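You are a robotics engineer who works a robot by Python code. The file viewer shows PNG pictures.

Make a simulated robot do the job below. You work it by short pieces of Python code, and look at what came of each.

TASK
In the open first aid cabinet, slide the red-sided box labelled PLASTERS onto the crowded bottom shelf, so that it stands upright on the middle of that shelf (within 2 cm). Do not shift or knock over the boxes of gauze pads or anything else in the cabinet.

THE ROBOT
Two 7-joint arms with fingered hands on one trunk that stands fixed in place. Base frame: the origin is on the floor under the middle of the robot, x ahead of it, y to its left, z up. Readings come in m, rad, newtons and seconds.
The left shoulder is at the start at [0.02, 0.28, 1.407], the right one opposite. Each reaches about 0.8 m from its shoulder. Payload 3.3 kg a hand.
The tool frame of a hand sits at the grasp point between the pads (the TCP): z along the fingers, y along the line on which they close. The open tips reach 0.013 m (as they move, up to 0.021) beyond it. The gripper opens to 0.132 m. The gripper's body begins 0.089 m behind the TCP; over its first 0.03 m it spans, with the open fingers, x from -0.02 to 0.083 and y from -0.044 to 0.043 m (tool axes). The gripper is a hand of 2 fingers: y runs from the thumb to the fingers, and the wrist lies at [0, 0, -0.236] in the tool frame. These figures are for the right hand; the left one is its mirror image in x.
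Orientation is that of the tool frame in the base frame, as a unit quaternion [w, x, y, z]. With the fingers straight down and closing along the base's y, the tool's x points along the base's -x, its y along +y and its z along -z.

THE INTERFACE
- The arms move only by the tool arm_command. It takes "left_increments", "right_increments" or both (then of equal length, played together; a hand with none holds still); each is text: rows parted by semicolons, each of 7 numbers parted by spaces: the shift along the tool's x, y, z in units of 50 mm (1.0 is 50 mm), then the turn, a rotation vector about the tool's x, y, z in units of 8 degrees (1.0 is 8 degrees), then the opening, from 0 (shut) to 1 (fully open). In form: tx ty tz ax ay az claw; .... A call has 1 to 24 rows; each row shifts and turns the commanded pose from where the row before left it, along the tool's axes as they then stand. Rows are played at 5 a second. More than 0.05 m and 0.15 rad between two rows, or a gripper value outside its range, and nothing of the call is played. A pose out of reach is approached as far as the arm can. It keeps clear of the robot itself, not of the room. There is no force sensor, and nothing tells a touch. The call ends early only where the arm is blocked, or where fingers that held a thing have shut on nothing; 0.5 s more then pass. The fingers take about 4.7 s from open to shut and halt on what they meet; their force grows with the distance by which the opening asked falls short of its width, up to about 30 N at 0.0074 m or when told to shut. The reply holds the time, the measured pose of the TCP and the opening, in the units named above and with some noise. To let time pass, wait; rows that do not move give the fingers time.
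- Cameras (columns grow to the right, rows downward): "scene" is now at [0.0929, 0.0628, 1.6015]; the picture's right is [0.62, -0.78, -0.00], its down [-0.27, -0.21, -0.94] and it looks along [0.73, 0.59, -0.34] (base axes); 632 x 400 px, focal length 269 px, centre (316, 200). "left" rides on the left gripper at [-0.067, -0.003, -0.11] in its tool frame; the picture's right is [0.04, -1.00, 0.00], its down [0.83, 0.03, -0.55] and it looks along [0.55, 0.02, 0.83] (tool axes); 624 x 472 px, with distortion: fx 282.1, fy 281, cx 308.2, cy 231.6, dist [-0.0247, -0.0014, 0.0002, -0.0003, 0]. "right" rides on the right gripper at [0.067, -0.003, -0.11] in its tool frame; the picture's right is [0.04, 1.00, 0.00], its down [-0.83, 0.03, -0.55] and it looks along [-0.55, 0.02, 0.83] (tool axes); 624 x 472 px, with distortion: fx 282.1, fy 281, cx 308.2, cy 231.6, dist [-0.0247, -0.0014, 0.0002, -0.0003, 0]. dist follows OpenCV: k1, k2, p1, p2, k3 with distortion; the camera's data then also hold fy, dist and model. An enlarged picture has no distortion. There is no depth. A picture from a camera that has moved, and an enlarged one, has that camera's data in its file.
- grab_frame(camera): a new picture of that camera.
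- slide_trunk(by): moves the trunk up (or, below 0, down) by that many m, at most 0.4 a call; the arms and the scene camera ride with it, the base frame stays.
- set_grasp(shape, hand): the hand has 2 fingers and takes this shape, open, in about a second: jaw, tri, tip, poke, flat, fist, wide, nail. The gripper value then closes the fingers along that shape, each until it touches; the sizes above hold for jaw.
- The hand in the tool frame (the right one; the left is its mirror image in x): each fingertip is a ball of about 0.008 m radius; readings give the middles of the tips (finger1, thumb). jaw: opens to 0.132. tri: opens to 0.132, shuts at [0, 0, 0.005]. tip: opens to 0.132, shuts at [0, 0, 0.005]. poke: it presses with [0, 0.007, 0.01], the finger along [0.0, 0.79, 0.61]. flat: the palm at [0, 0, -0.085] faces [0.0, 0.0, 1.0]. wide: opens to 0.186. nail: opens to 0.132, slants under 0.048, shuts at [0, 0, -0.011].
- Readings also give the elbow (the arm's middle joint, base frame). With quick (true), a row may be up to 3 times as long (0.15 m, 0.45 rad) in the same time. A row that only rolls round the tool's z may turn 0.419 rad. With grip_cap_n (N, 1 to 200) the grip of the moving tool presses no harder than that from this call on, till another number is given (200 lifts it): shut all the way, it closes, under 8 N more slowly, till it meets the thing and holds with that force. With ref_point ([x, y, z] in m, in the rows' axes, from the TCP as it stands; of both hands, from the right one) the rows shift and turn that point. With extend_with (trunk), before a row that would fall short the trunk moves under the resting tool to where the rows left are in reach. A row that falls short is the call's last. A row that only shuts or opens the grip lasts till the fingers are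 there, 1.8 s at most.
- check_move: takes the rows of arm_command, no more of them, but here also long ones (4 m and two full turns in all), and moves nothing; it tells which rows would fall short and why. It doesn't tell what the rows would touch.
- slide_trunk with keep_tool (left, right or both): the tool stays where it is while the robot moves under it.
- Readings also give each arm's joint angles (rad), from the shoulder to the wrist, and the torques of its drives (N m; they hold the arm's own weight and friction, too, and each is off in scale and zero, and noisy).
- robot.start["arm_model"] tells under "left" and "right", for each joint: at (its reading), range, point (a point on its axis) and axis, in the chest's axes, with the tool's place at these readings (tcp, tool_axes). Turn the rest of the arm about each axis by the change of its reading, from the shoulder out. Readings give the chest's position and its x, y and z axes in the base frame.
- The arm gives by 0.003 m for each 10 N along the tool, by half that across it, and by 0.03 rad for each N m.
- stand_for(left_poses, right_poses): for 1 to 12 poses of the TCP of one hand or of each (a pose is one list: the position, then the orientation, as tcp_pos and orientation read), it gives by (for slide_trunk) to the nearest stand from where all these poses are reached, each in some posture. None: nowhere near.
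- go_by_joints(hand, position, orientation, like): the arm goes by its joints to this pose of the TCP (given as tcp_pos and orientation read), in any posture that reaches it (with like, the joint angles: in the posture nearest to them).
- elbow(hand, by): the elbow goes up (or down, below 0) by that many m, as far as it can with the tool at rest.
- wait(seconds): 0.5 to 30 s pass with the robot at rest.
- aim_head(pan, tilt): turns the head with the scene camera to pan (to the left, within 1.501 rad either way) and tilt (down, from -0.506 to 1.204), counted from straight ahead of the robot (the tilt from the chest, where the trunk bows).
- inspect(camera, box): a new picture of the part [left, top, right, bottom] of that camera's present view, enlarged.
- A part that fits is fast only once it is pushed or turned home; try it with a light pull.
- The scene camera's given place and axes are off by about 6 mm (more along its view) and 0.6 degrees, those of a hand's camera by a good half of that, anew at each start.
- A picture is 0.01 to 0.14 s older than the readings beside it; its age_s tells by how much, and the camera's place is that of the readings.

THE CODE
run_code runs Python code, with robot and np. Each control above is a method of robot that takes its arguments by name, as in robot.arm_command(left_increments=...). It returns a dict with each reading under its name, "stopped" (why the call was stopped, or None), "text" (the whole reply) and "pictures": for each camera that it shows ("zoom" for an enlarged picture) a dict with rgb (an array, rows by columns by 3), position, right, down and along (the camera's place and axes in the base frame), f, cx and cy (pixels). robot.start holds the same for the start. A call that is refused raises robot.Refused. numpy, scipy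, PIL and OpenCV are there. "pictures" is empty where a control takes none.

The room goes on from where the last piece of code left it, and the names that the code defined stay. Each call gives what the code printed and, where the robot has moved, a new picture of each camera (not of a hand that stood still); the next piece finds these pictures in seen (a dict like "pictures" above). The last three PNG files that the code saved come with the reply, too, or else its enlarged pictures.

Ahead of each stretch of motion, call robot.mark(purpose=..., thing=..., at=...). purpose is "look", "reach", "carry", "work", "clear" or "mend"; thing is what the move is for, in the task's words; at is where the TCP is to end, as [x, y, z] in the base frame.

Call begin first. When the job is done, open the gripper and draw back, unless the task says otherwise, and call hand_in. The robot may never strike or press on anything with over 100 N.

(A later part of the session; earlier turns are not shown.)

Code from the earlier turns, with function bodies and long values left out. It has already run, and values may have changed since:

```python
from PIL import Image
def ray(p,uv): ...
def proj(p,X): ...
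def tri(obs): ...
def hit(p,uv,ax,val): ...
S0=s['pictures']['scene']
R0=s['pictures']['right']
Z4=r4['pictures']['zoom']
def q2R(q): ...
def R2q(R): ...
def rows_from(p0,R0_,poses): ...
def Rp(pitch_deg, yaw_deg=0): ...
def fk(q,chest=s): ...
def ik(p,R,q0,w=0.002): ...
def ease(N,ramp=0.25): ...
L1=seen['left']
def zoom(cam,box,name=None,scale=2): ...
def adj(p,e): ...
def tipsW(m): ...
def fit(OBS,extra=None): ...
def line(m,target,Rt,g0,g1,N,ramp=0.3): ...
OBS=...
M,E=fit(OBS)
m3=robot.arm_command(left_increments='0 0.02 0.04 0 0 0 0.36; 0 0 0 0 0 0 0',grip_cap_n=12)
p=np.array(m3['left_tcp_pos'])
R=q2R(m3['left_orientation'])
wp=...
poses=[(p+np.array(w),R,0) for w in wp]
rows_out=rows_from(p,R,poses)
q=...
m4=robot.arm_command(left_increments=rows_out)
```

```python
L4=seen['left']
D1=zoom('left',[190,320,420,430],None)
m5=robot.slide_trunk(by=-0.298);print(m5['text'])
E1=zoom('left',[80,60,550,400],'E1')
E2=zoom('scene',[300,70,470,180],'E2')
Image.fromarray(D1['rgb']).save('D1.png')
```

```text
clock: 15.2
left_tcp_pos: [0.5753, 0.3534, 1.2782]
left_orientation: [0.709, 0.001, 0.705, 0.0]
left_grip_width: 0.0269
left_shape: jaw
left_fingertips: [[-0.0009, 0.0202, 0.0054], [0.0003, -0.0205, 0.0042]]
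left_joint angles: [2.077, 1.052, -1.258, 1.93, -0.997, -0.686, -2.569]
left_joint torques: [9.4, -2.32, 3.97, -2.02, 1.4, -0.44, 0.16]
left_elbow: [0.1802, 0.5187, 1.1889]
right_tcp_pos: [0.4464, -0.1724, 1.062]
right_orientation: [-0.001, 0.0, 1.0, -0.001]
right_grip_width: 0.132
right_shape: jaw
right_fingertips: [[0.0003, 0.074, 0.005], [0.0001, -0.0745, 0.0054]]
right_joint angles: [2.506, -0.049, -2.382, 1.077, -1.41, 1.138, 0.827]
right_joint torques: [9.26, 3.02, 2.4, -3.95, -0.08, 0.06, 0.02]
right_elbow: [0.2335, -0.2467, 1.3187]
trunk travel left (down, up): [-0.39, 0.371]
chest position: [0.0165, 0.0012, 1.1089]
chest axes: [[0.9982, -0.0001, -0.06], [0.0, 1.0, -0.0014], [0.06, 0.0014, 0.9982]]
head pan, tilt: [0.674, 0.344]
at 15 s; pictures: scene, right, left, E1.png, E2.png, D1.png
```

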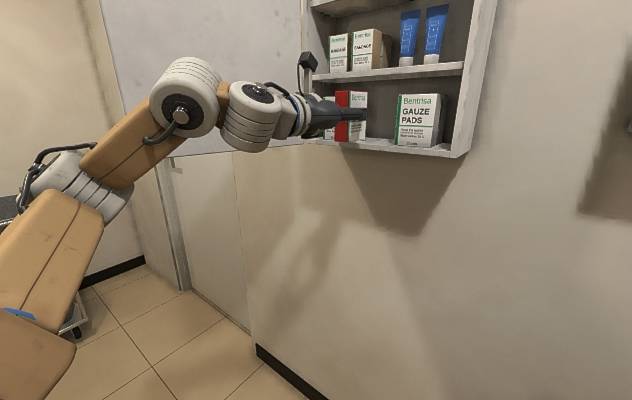

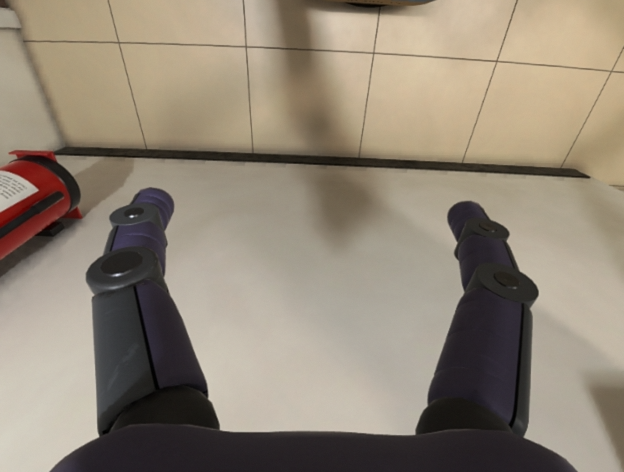

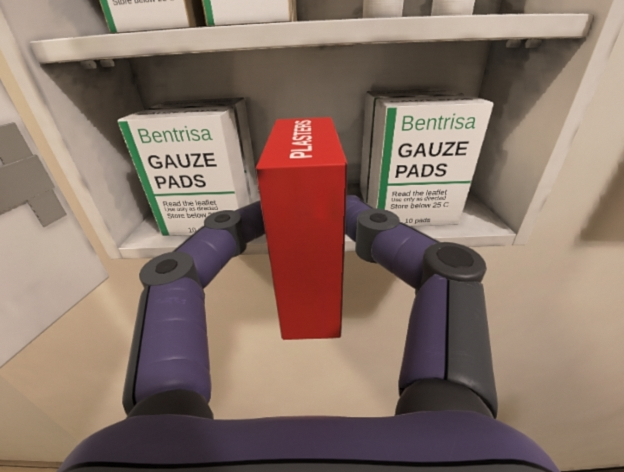

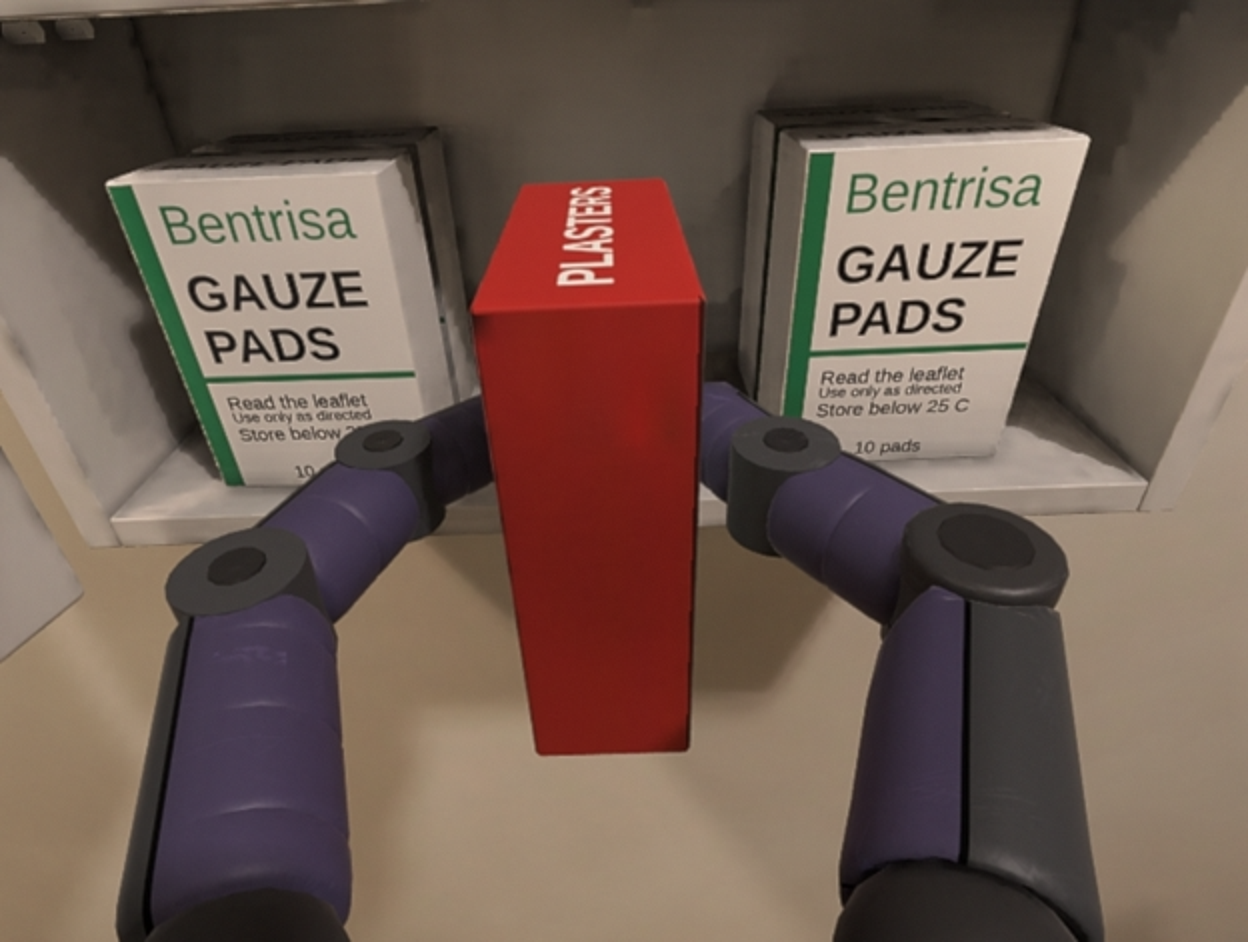

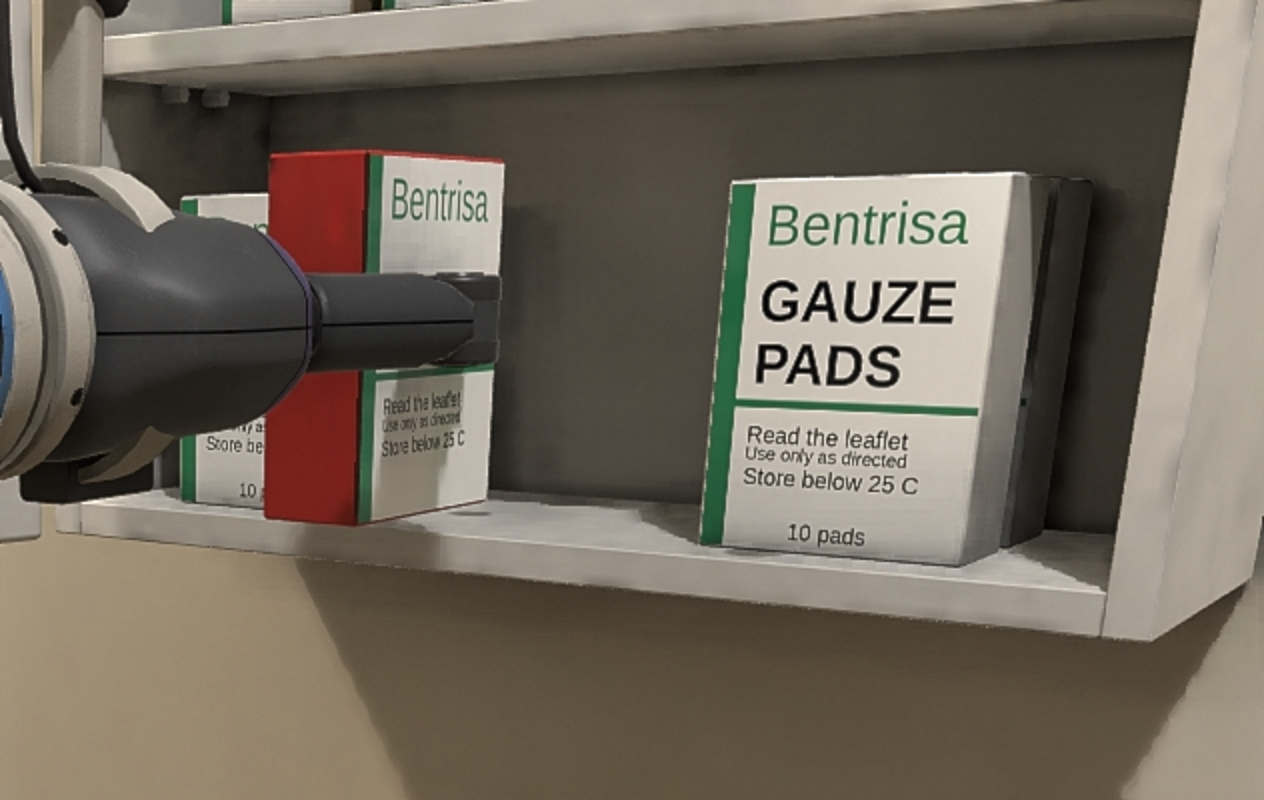

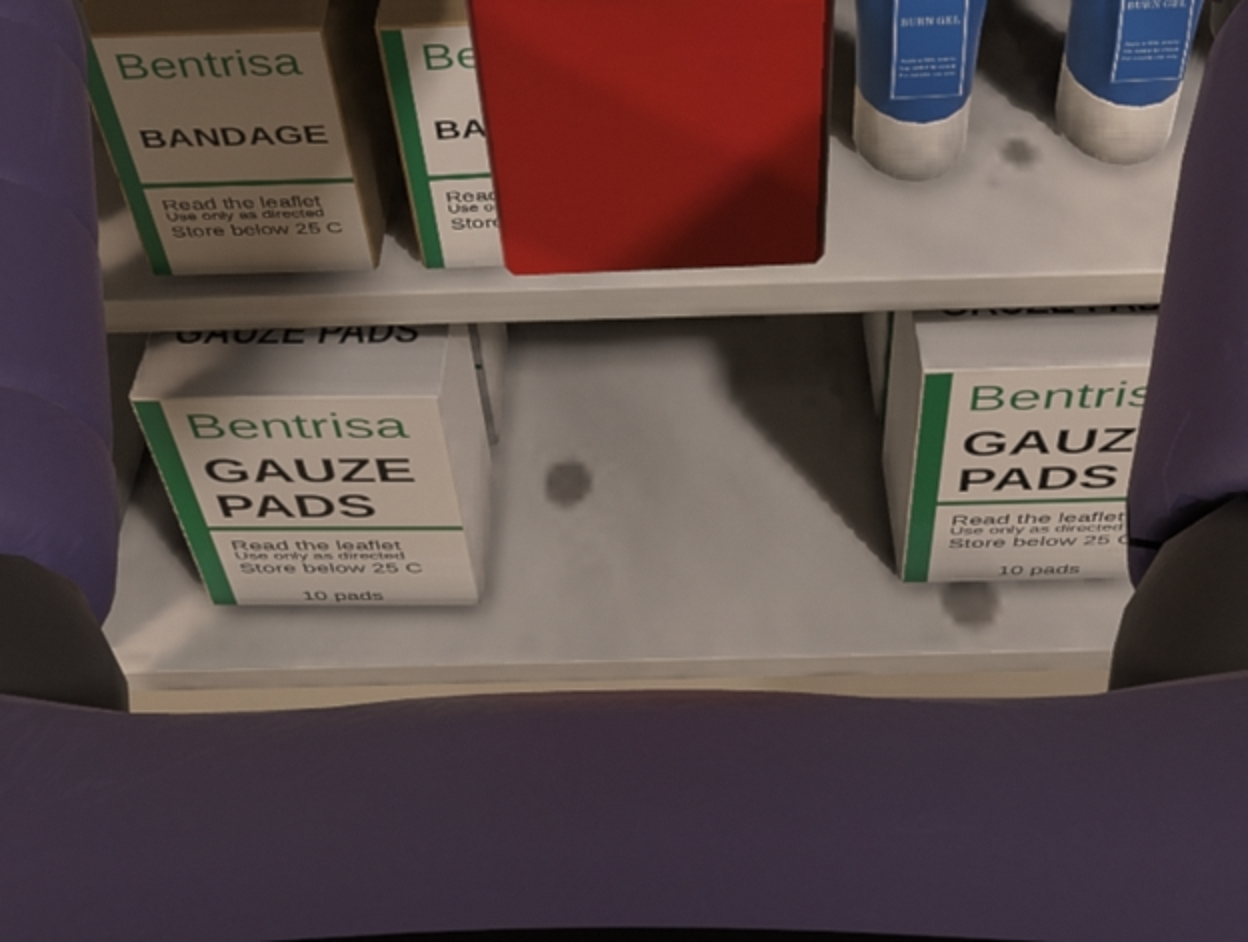

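```python
L5=seen['left'];S5=seen['scene']
OBS+=[('l',E1,(111,520),'xf,yL,zb'),('l',E1,(1147,482),'xf,yR,zb'),('l',E1,(1170,510),'xf,yR-t,zb-t'),('l',E1,(89,548),'xf,yL+t,zb-t'),
('l',E1,(105,184),'gLx,gLL,zb+gh'),('l',E1,(376,172),'gLx,gLR,zb+gh'),('l',E1,(224,486),'gLx,gLL,zb'),
('l',E1,(809,152),'gx,gRL,zb+gh'),('l',E1,(1090,137),'gx,gRR,zb+gh'),('l',E1,(996,456),'gx,gRR,zb'),
('l',D1,(213,605),'gLx,gLL,zb'),('l',D1,(478,604),'gLx,gLR,zb'),('l',D1,(129,399),'gLx,gLL,zb+gh'),('l',D1,(439,396),'gLx,gLR,zb+gh'),('l',D1,(901,583),'gx,gRL,zb'),('l',D1,(924,372),'gx,gRL,zb+gh'),
('s',E2,(1153,641),'xf,yR-t,zb-t'),('s',E2,(1106,593),'xf,yR,zb'),('s',E2,(81,505),'xf,yL,zb'),('s',E2,(699,545),'gx,gRL,zb'),('s',E2,(961,566),'gx,gRR,zb'),('s',E2,(731,182),'gx,gRL,zb+gh'),('s',E2,(1012,173),'gx,gRR,zb+gh'),
('l',L4,(170,189),'xb,yL,zt'),('l',L4,(458,178),'xb,yR,zt'),('l',L4,(124,240),'xs,yL,zt'),('l',L4,(508,227),'xs,yR,zt')]
M,E=fit(OBS)
print('shelf mid',(M['xf']+M['xb'])/2,(M['yL']+M['yR'])/2,'gap mid',(M['gRL']+M['gLR'])/2,'gap',M['gLR']-M['gRL'])
print('tcp z at contact',m3['left_tcp_pos'][2]-M['zt']+M['zb'],'box centre ahead of tcp',M['bx']+M['bd']/2-m3['left_tcp_pos'][0])
tcp=np.array(m5['left_tcp_pos']);e1=adj(E1,E[1])
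for n,uv,h in [('distal L out',(335,450),.010),('distal R out',(841,445),.010),('mid L out',(166,590),.012),('mid R out',(1069,565),.012),('mid L front',(250,527),.012),('mid R front',(960,503),.012)]:
    print(n,hit(e1,uv,2,tcp[2]+h)-tcp)
```

```text
xf 0.6521 (0.0026); yR 0.1834 (0.0021); yL 0.5173 (0.0022); zb 1.2138 (0.0023); zt 1.5116 (0.0023); xb 0.7630 (0.0026); bx 0.6622 (0.0026); byL 0.2684 (0.0021); byR 0.2389 (0.0021); bh 0.0898 (0.0003); bd 0.0719 (0.0010); gx 0.6691 (0.0025); gRL 0.2973 (0.0021); gRR 0.2233 (0.0021); gh 0.0988 (0.0003); gLx 0.6670 (0.0026); gLR 0.4125 (0.0022); gLL 0.4857 (0.0022); t 0.0122 (0.0003); xs 0.6610 (0.0026); 
[[-0.0025  0.0027  0.0097  0.0047  0.0037  0.01  ]
 [-0.0001  0.0001 -0.0055 -0.0011  0.001  -0.0017]
 [-0.0011  0.0028  0.0011 -0.0025 -0.0016  0.0026]]
[-0.3  0.9 -0.3  0.7 -0.7  0.5 -0.8  1.3 -0.6  1.6 -0.6  1.5 -0.4  0.2
  0.   0.8 -0.2  0.3  0.1  0.2  0.7 -0.3  0.7 -0.4 -1.8  1.5  0.9  0.8
 -0.9 -1.7 -2.2 -0.4 -0.1 -0.1 -0.   0.4 -1.4 -0.5 -0.3 -0.5  0.7 -0.6
 -0.2 -0.3  0.1  0.4 -0.3 -0.1  0.1  0.5 -0.1 -0.1 -0.4 -0.5  0.4  0.
 -0.7  0.1 -0.   0.3 -0.1  0.3  0.4  0.1 -0.2  0.1  0.2  0.   0.5  0.7
  0.3 -0.5  0.4 -2.6  0.2  0.7  0.2 -0.4  0.1 -0.4 -1.6 -1.4 -0.2 -0.3
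  0.6  0.9 -0.7  0.2 -1.3  0.1 -0.9  0.2  0.1  1.8 -0.3 -0.3  0.8  1.5
 -0.5  1.2  1.   0.3  1.2 -1.5  1.6  0.1  0.2 -1.7  0.7 -0.6  0.4 -0.8
 -1.   0.7 -0.4 -0.8 -0.2 -1.4 -0.2 -0.  -0.1  0.3 -0.2 -0.2  0.3  0.1
  2.1  1.6 -0.4  0.7  1.1 -0.8  4.4 -2.8]
shelf mid 0.7075236314851996 0.3503385859155824 gap mid 0.3549153932389498 gap 0.11523071128363238
tcp z at contact 1.2652904027442264 box centre ahead of tcp 0.010604118646670102
distal L out [-0.0111  0.044   0.01  ]
distal R out [-0.0153 -0.0381  0.01  ]
mid L out [-0.0469  0.0534  0.012 ]
mid R out [-0.0478 -0.056   0.012 ]
mid L front [-0.0345  0.0481  0.012 ]
mid R front [-0.0346 -0.0485  0.012 ]
at 15 s; pictures: none, as the robot has not moved
```

```python
p=np.array(m5['left_tcp_pos']);R=q2R(m5['left_orientation'])
Rg=q2R(m3['left_orientation'])
xs=p[0]+(0.694-p[0])*ease(12,0.3)
zs=[1.2775,1.276,1.274,1.2725,1.2715,1.271,1.2705,1.270,1.2695,1.269,1.268,1.2668]
poses=[(np.array([x,p[1]+(0.354-p[1])*min(1,(i+1)/4),z]),Rg,0) for i,(x,z) in enumerate(zip(xs,zs))]
poses+=[(np.array([0.694,0.354,1.2655]),Rg,0),(np.array([0.694,0.354,1.2648]),Rg,0)]
rows=rows_from(p,R,poses)
c=robot.check_move(left_increments=rows);print(c['text'])
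if 'every row is in reach' in c['text']:
    robot.mark(purpose='carry',thing='red-sided box labelled PLASTERS',at=[0.694,0.354,1.265])
    m6=robot.arm_command(left_increments=rows);print(m6['text'])
    F1=zoom('left',[80,60,550,400],'F1')
    F2=zoom('scene',[300,70,470,180],'F2')
```

```text
every row is in reach
left fingertips at the last pose, as now bent (base frame): [[0.699, 0.374, 1.264], [0.698, 0.333, 1.264]]
clock: 18.2
left_tcp_pos: [0.6942, 0.3533, 1.2649]
left_orientation: [0.707, 0.001, 0.707, 0.0]
left_grip_width: 0.0269
left_shape: jaw
left_fingertips: [[-0.0009, 0.0202, 0.0054], [0.0003, -0.0205, 0.0042]]
left_joint angles: [2.073, 0.827, -1.58, 1.426, -0.511, -0.532, -2.859]
left_joint torques: [13.25, -1.53, 5.02, -1.79, 1.54, -0.3, 0.2]
left_elbow: [0.2291, 0.4747, 1.2]
right_tcp_pos: [0.4466, -0.1724, 1.0616]
right_orientation: [-0.001, 0.0, 1.0, -0.001]
right_grip_width: 0.132
right_shape: jaw
right_fingertips: [[0.0003, 0.074, 0.005], [0.0001, -0.0745, 0.0054]]
right_joint angles: [2.506, -0.049, -2.381, 1.079, -1.41, 1.138, 0.829]
right_joint torques: [9.54, 3.49, 2.79, -3.36, -0.07, -0.09, 0.17]
right_elbow: [0.2335, -0.2467, 1.3187]
left joints allow a turn about the tool's z of: [0.698, -6.283]
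trunk travel left (down, up): [-0.39, 0.371]
chest position: [0.017, 0.0011, 1.1087]
chest axes: [[0.9982, -0.0001, -0.0605], [0.0, 1.0, -0.0013], [0.0605, 0.0013, 0.9982]]
head pan, tilt: [0.674, 0.344]
at 18 s; pictures: scene, left, F1.png, F2.png
```

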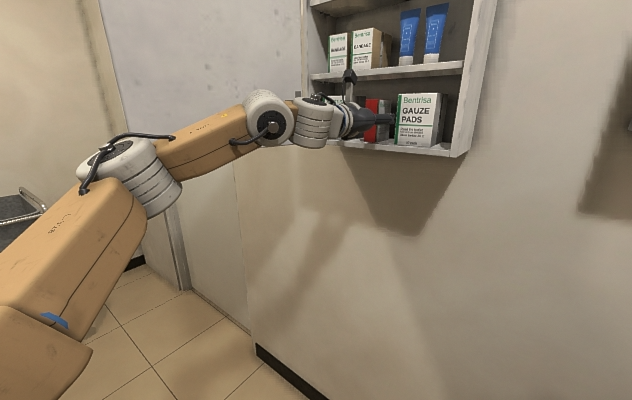

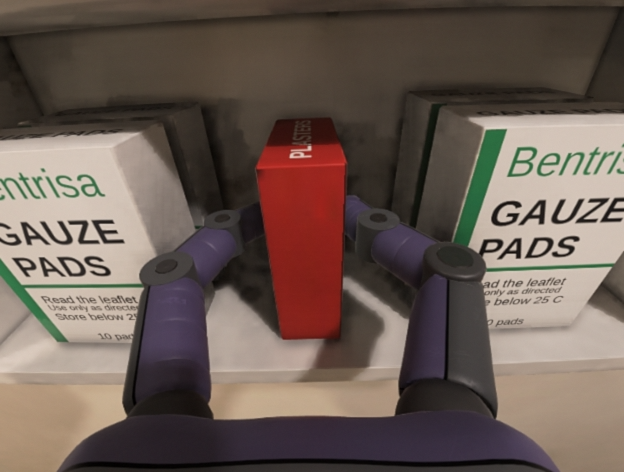

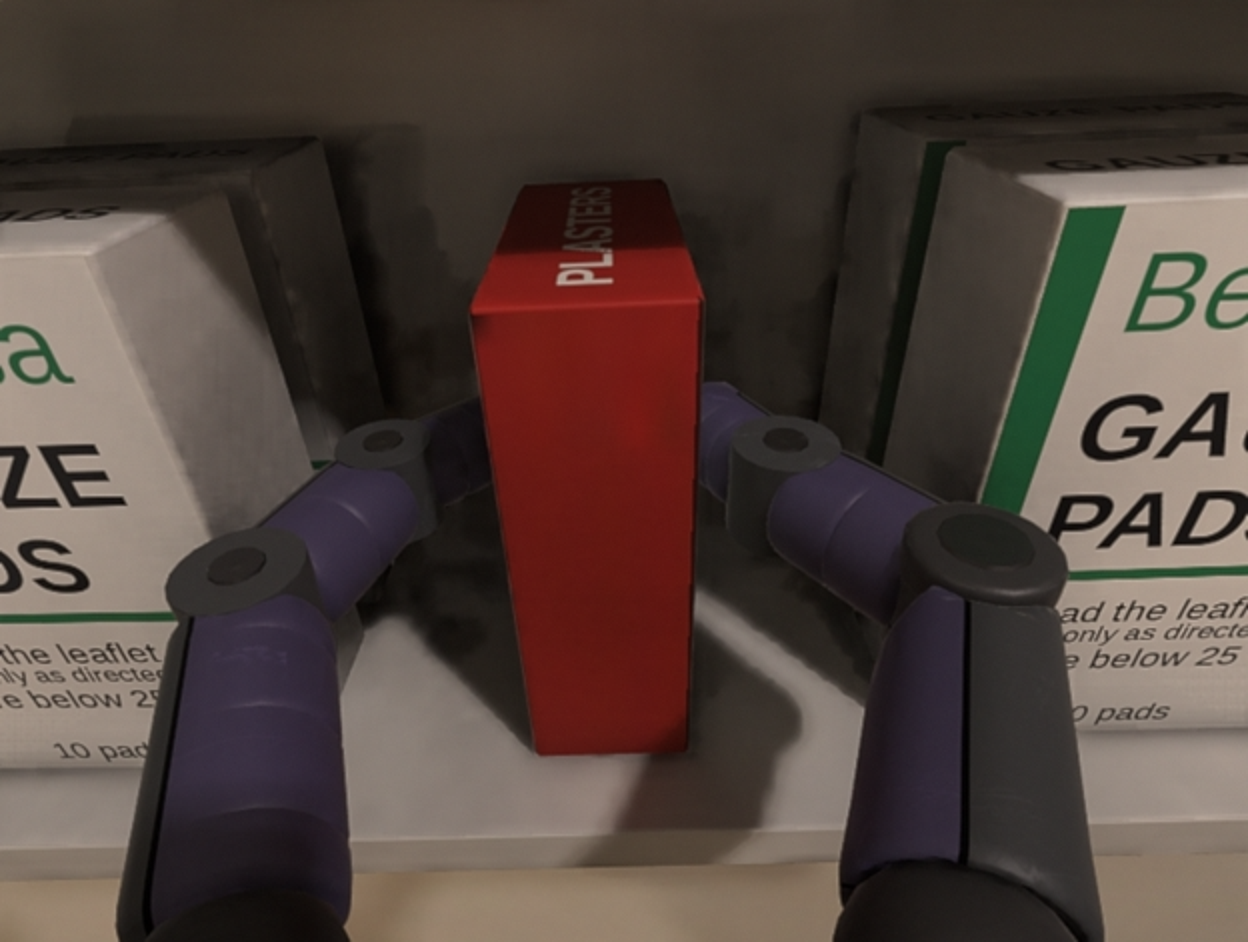

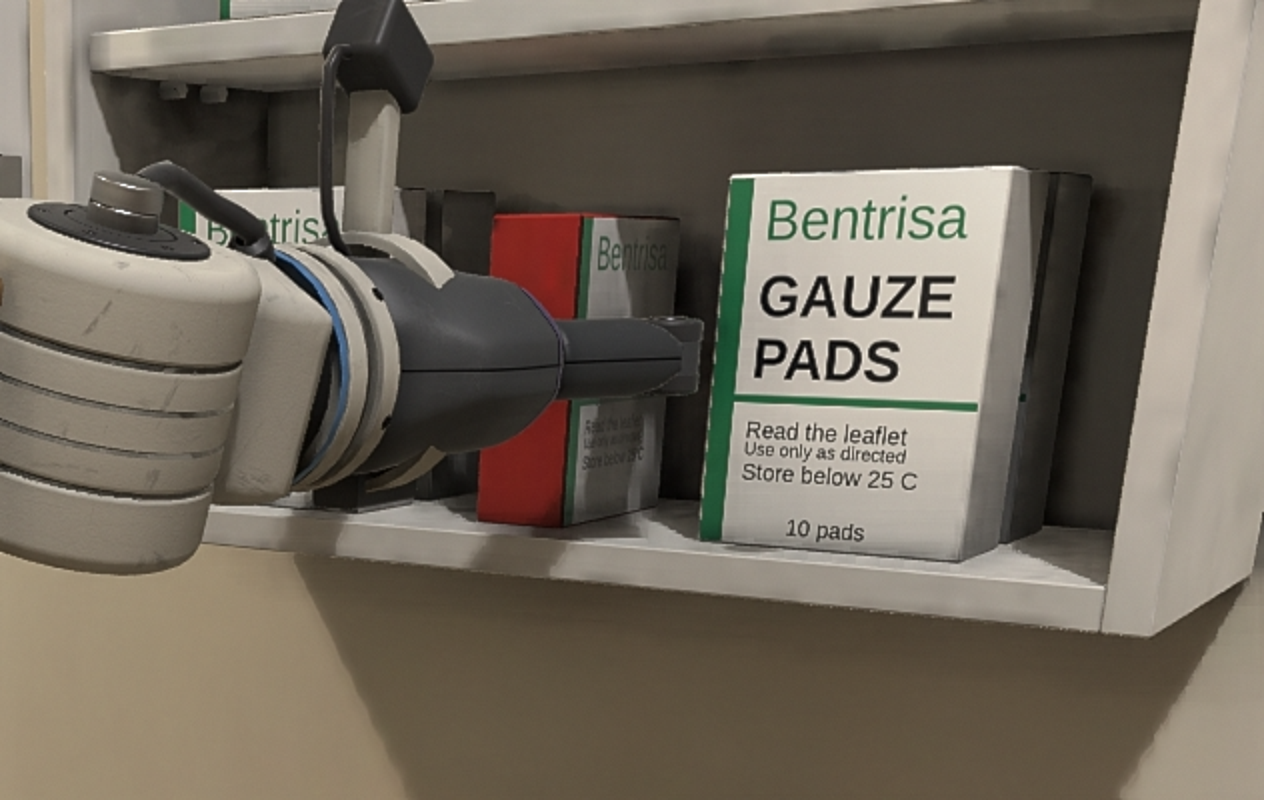

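```python
G1=zoom('scene',[355,120,410,155],'G1')
f1=adj(F1,E[1]);f2=adj(F2,E[0])
print(tri([(f1,(537,755)),(f2,(477,521))]),tri([(f1,(687,752)),(f2,(561,527))]))
print('box bottom',hit(f2,(477,521),0,0.669),hit(f2,(561,527),0,0.669),'gauze bottom',hit(f2,(699,540),0,M['gx']))
print('gauze corners',hit(f1,(88,255),0,M['gLx']),hit(f1,(1063,207),0,M['gx']))
```

```text
(array([0.6648, 0.3679, 1.2155]), [0.0006993560972196061, 0.0006993560972194623]) (array([0.6646, 0.3394, 1.2157]), [0.00079828325773839, 0.0007982832577383417])
box bottom [0.669  0.3694 1.2151] [0.669  0.3407 1.2154] gauze bottom [0.6691 0.2968 1.215 ]
gauze corners [0.667  0.4145 1.3116] [0.6691 0.2966 1.3119]
at 18 s; pictures: G1.png
```

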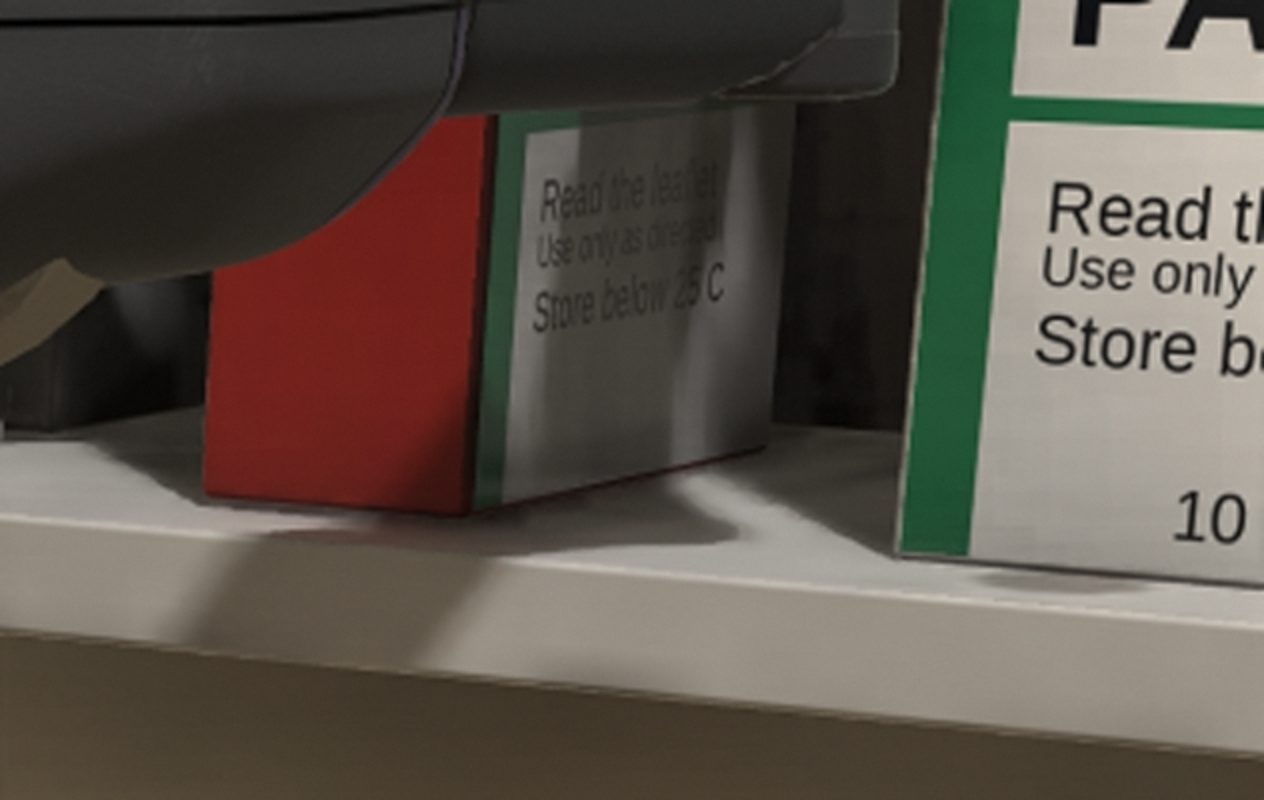

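```python
robot.mark(purpose='clear',thing='red-sided box labelled PLASTERS',at=[0.535,0.354,1.264])
rr=['0.018 0.01 0 0 0 0 0','0 0 0 0 0 0 0.31']
st=np.diff(np.r_[0,ease(12,0.35)])*0.16
x=0.694;g=0.31
for d in st:
    x-=d
    if x<0.61: g=min(1,g+0.06)
    rr.append('0 0 %.4f 0 0 0 %.3f'%(-d/0.05,g))
rows='; '.join(rr)
c=robot.check_move(left_increments=rows);print(c['text'])
if 'every row is in reach' in c['text']:
    m7=robot.arm_command(left_increments=rows);print(m7['text'])
    H1=zoom('left',[110,20,520,260],'H1')
    H2=zoom('scene',[300,70,470,180],'H2')
```

```text
every row is in reach
left fingertips at the last pose, as now bent (base frame): [[0.539, 0.375, 1.264], [0.538, 0.334, 1.263]]
clock: 22.1
left_tcp_pos: [0.5331, 0.3546, 1.2625]
left_orientation: [0.709, 0.002, 0.705, 0.0]
left_grip_width: 0.0846
left_shape: jaw
left_fingertips: [[0.0006, 0.0524, 0.0056], [0.0005, -0.0533, 0.0037]]
left_joint angles: [2.302, 1.145, -1.48, 2.135, -1.061, -0.67, -2.356]
left_joint torques: [7.78, -4.5, 3.4, -3.34, 1.02, -0.54, 0.18]
left_elbow: [0.1443, 0.5361, 1.2023]
right_tcp_pos: [0.4471, -0.1714, 1.0626]
right_orientation: [-0.002, 0.0, 1.0, -0.001]
right_grip_width: 0.132
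right_shape: jaw
right_fingertips: [[0.0003, 0.074, 0.005], [0.0001, -0.0745, 0.0054]]
right_joint angles: [2.505, -0.051, -2.384, 1.075, -1.408, 1.14, 0.827]
right_joint torques: [10.25, 3.64, 3.03, -3.75, -0.17, -0.03, 0.14]
right_elbow: [0.2325, -0.2463, 1.3195]
left joints allow a turn about the tool's z of: [0.524, -5.411]
trunk travel left (down, up): [-0.39, 0.371]
chest position: [0.0162, 0.0013, 1.1086]
chest axes: [[0.9982, -0.0001, -0.0599], [0.0, 1.0, -0.0015], [0.0599, 0.0015, 0.9982]]
head pan, tilt: [0.674, 0.344]
at 22 s; pictures: scene, left, H1.png, H2.png
```

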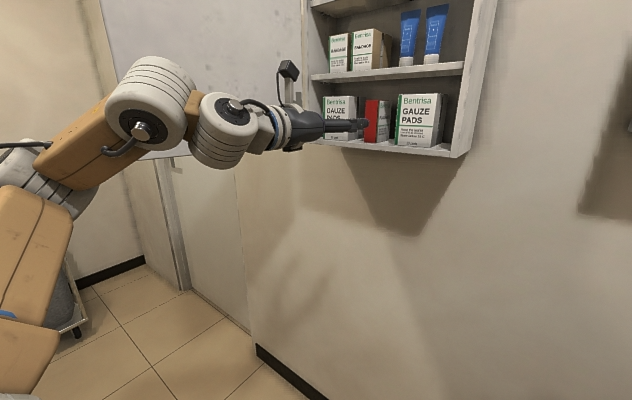

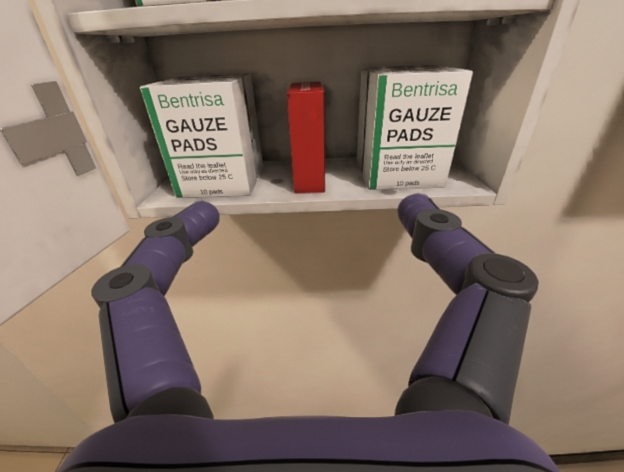

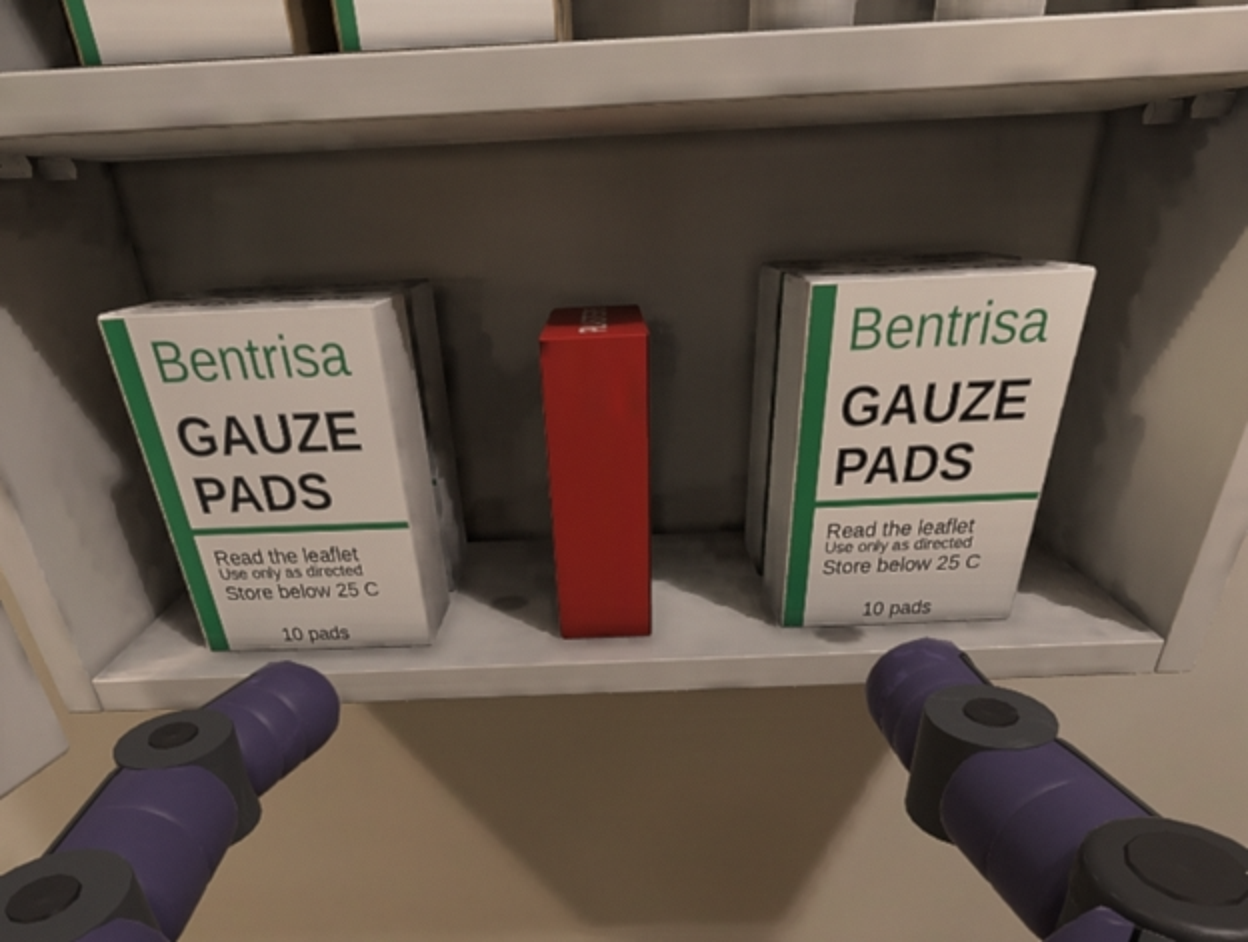

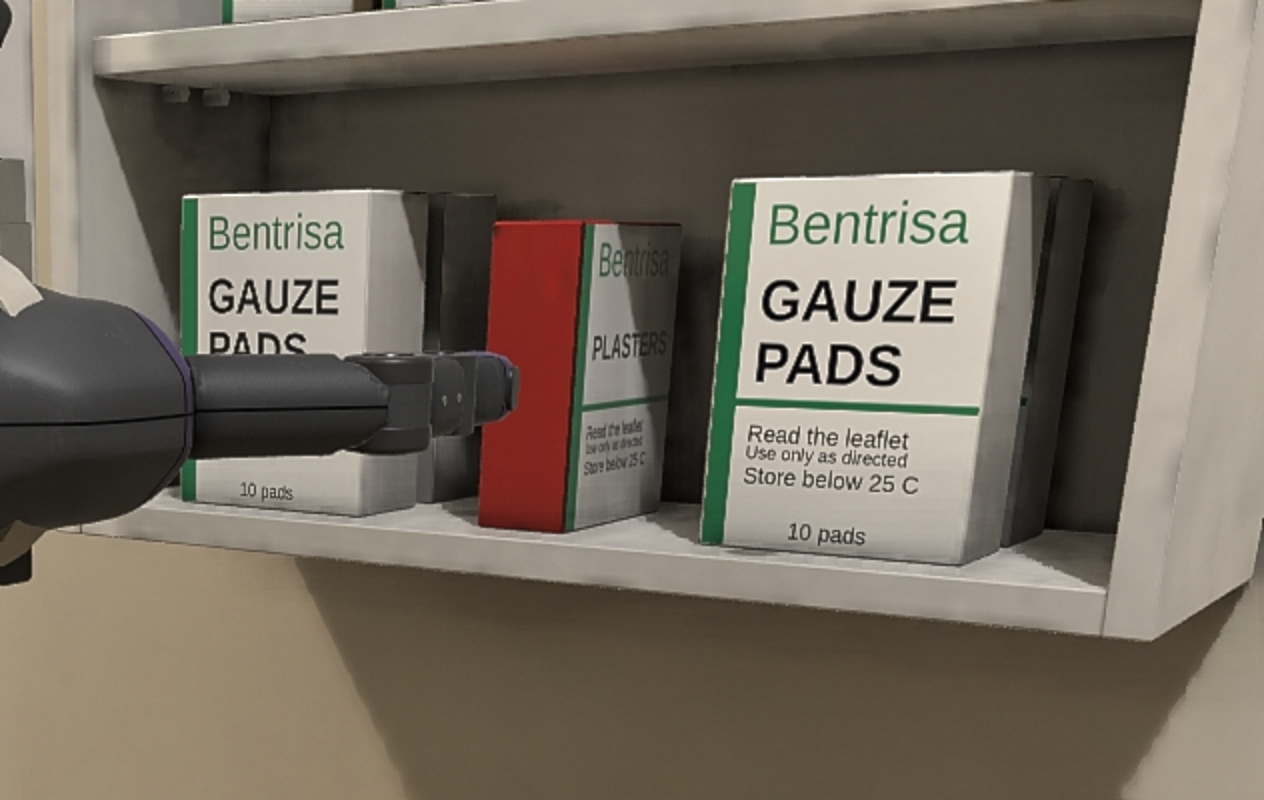

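```python
h1=adj(H1,E[1]);z=M['zb']
P={n:hit(h1,uv,2,z) for n,uv in dict(sL=(93,681),sR=(1165,641),bL=(561,639),bR=(651,636),back=(690,533),gLL=(210,652),gLR=(430,645),gRL=(783,628),gRR=(1009,618)).items()}
for n,v in P.items():print(n,v)
b=(P['bL']+P['bR'])/2+[0.0355,0,0];f=(P['sL']+P['sR'])/2
print('offset from middle: depth',b[0]-(f[0]+P['back'][0])/2,'side',b[1]-f[1])
print('earlier gauze y',[round(M[k],4) for k in('gLL','gLR','gRL','gRR')])
```

```text
sL [0.6515 0.5169 1.2138]
sR [0.6528 0.18   1.2138]
bL [0.6697 0.3689 1.2138]
bR [0.6695 0.339  1.2138]
back [0.7697 0.3169 1.2138]
gLL [0.6695 0.4865 1.2138]
gLR [0.6688 0.4124 1.2138]
gRL [0.672  0.2949 1.2138]
gRR [0.6734 0.2198 1.2138]
offset from middle: depth -0.005791695218685278 side 0.005454396645520276
earlier gauze y [np.float64(0.4857), np.float64(0.4125), np.float64(0.2973), np.float64(0.2233)]
at 22 s; pictures: none, as the robot has not moved
```

Request:
hand_in()

```text
Handed in.
```

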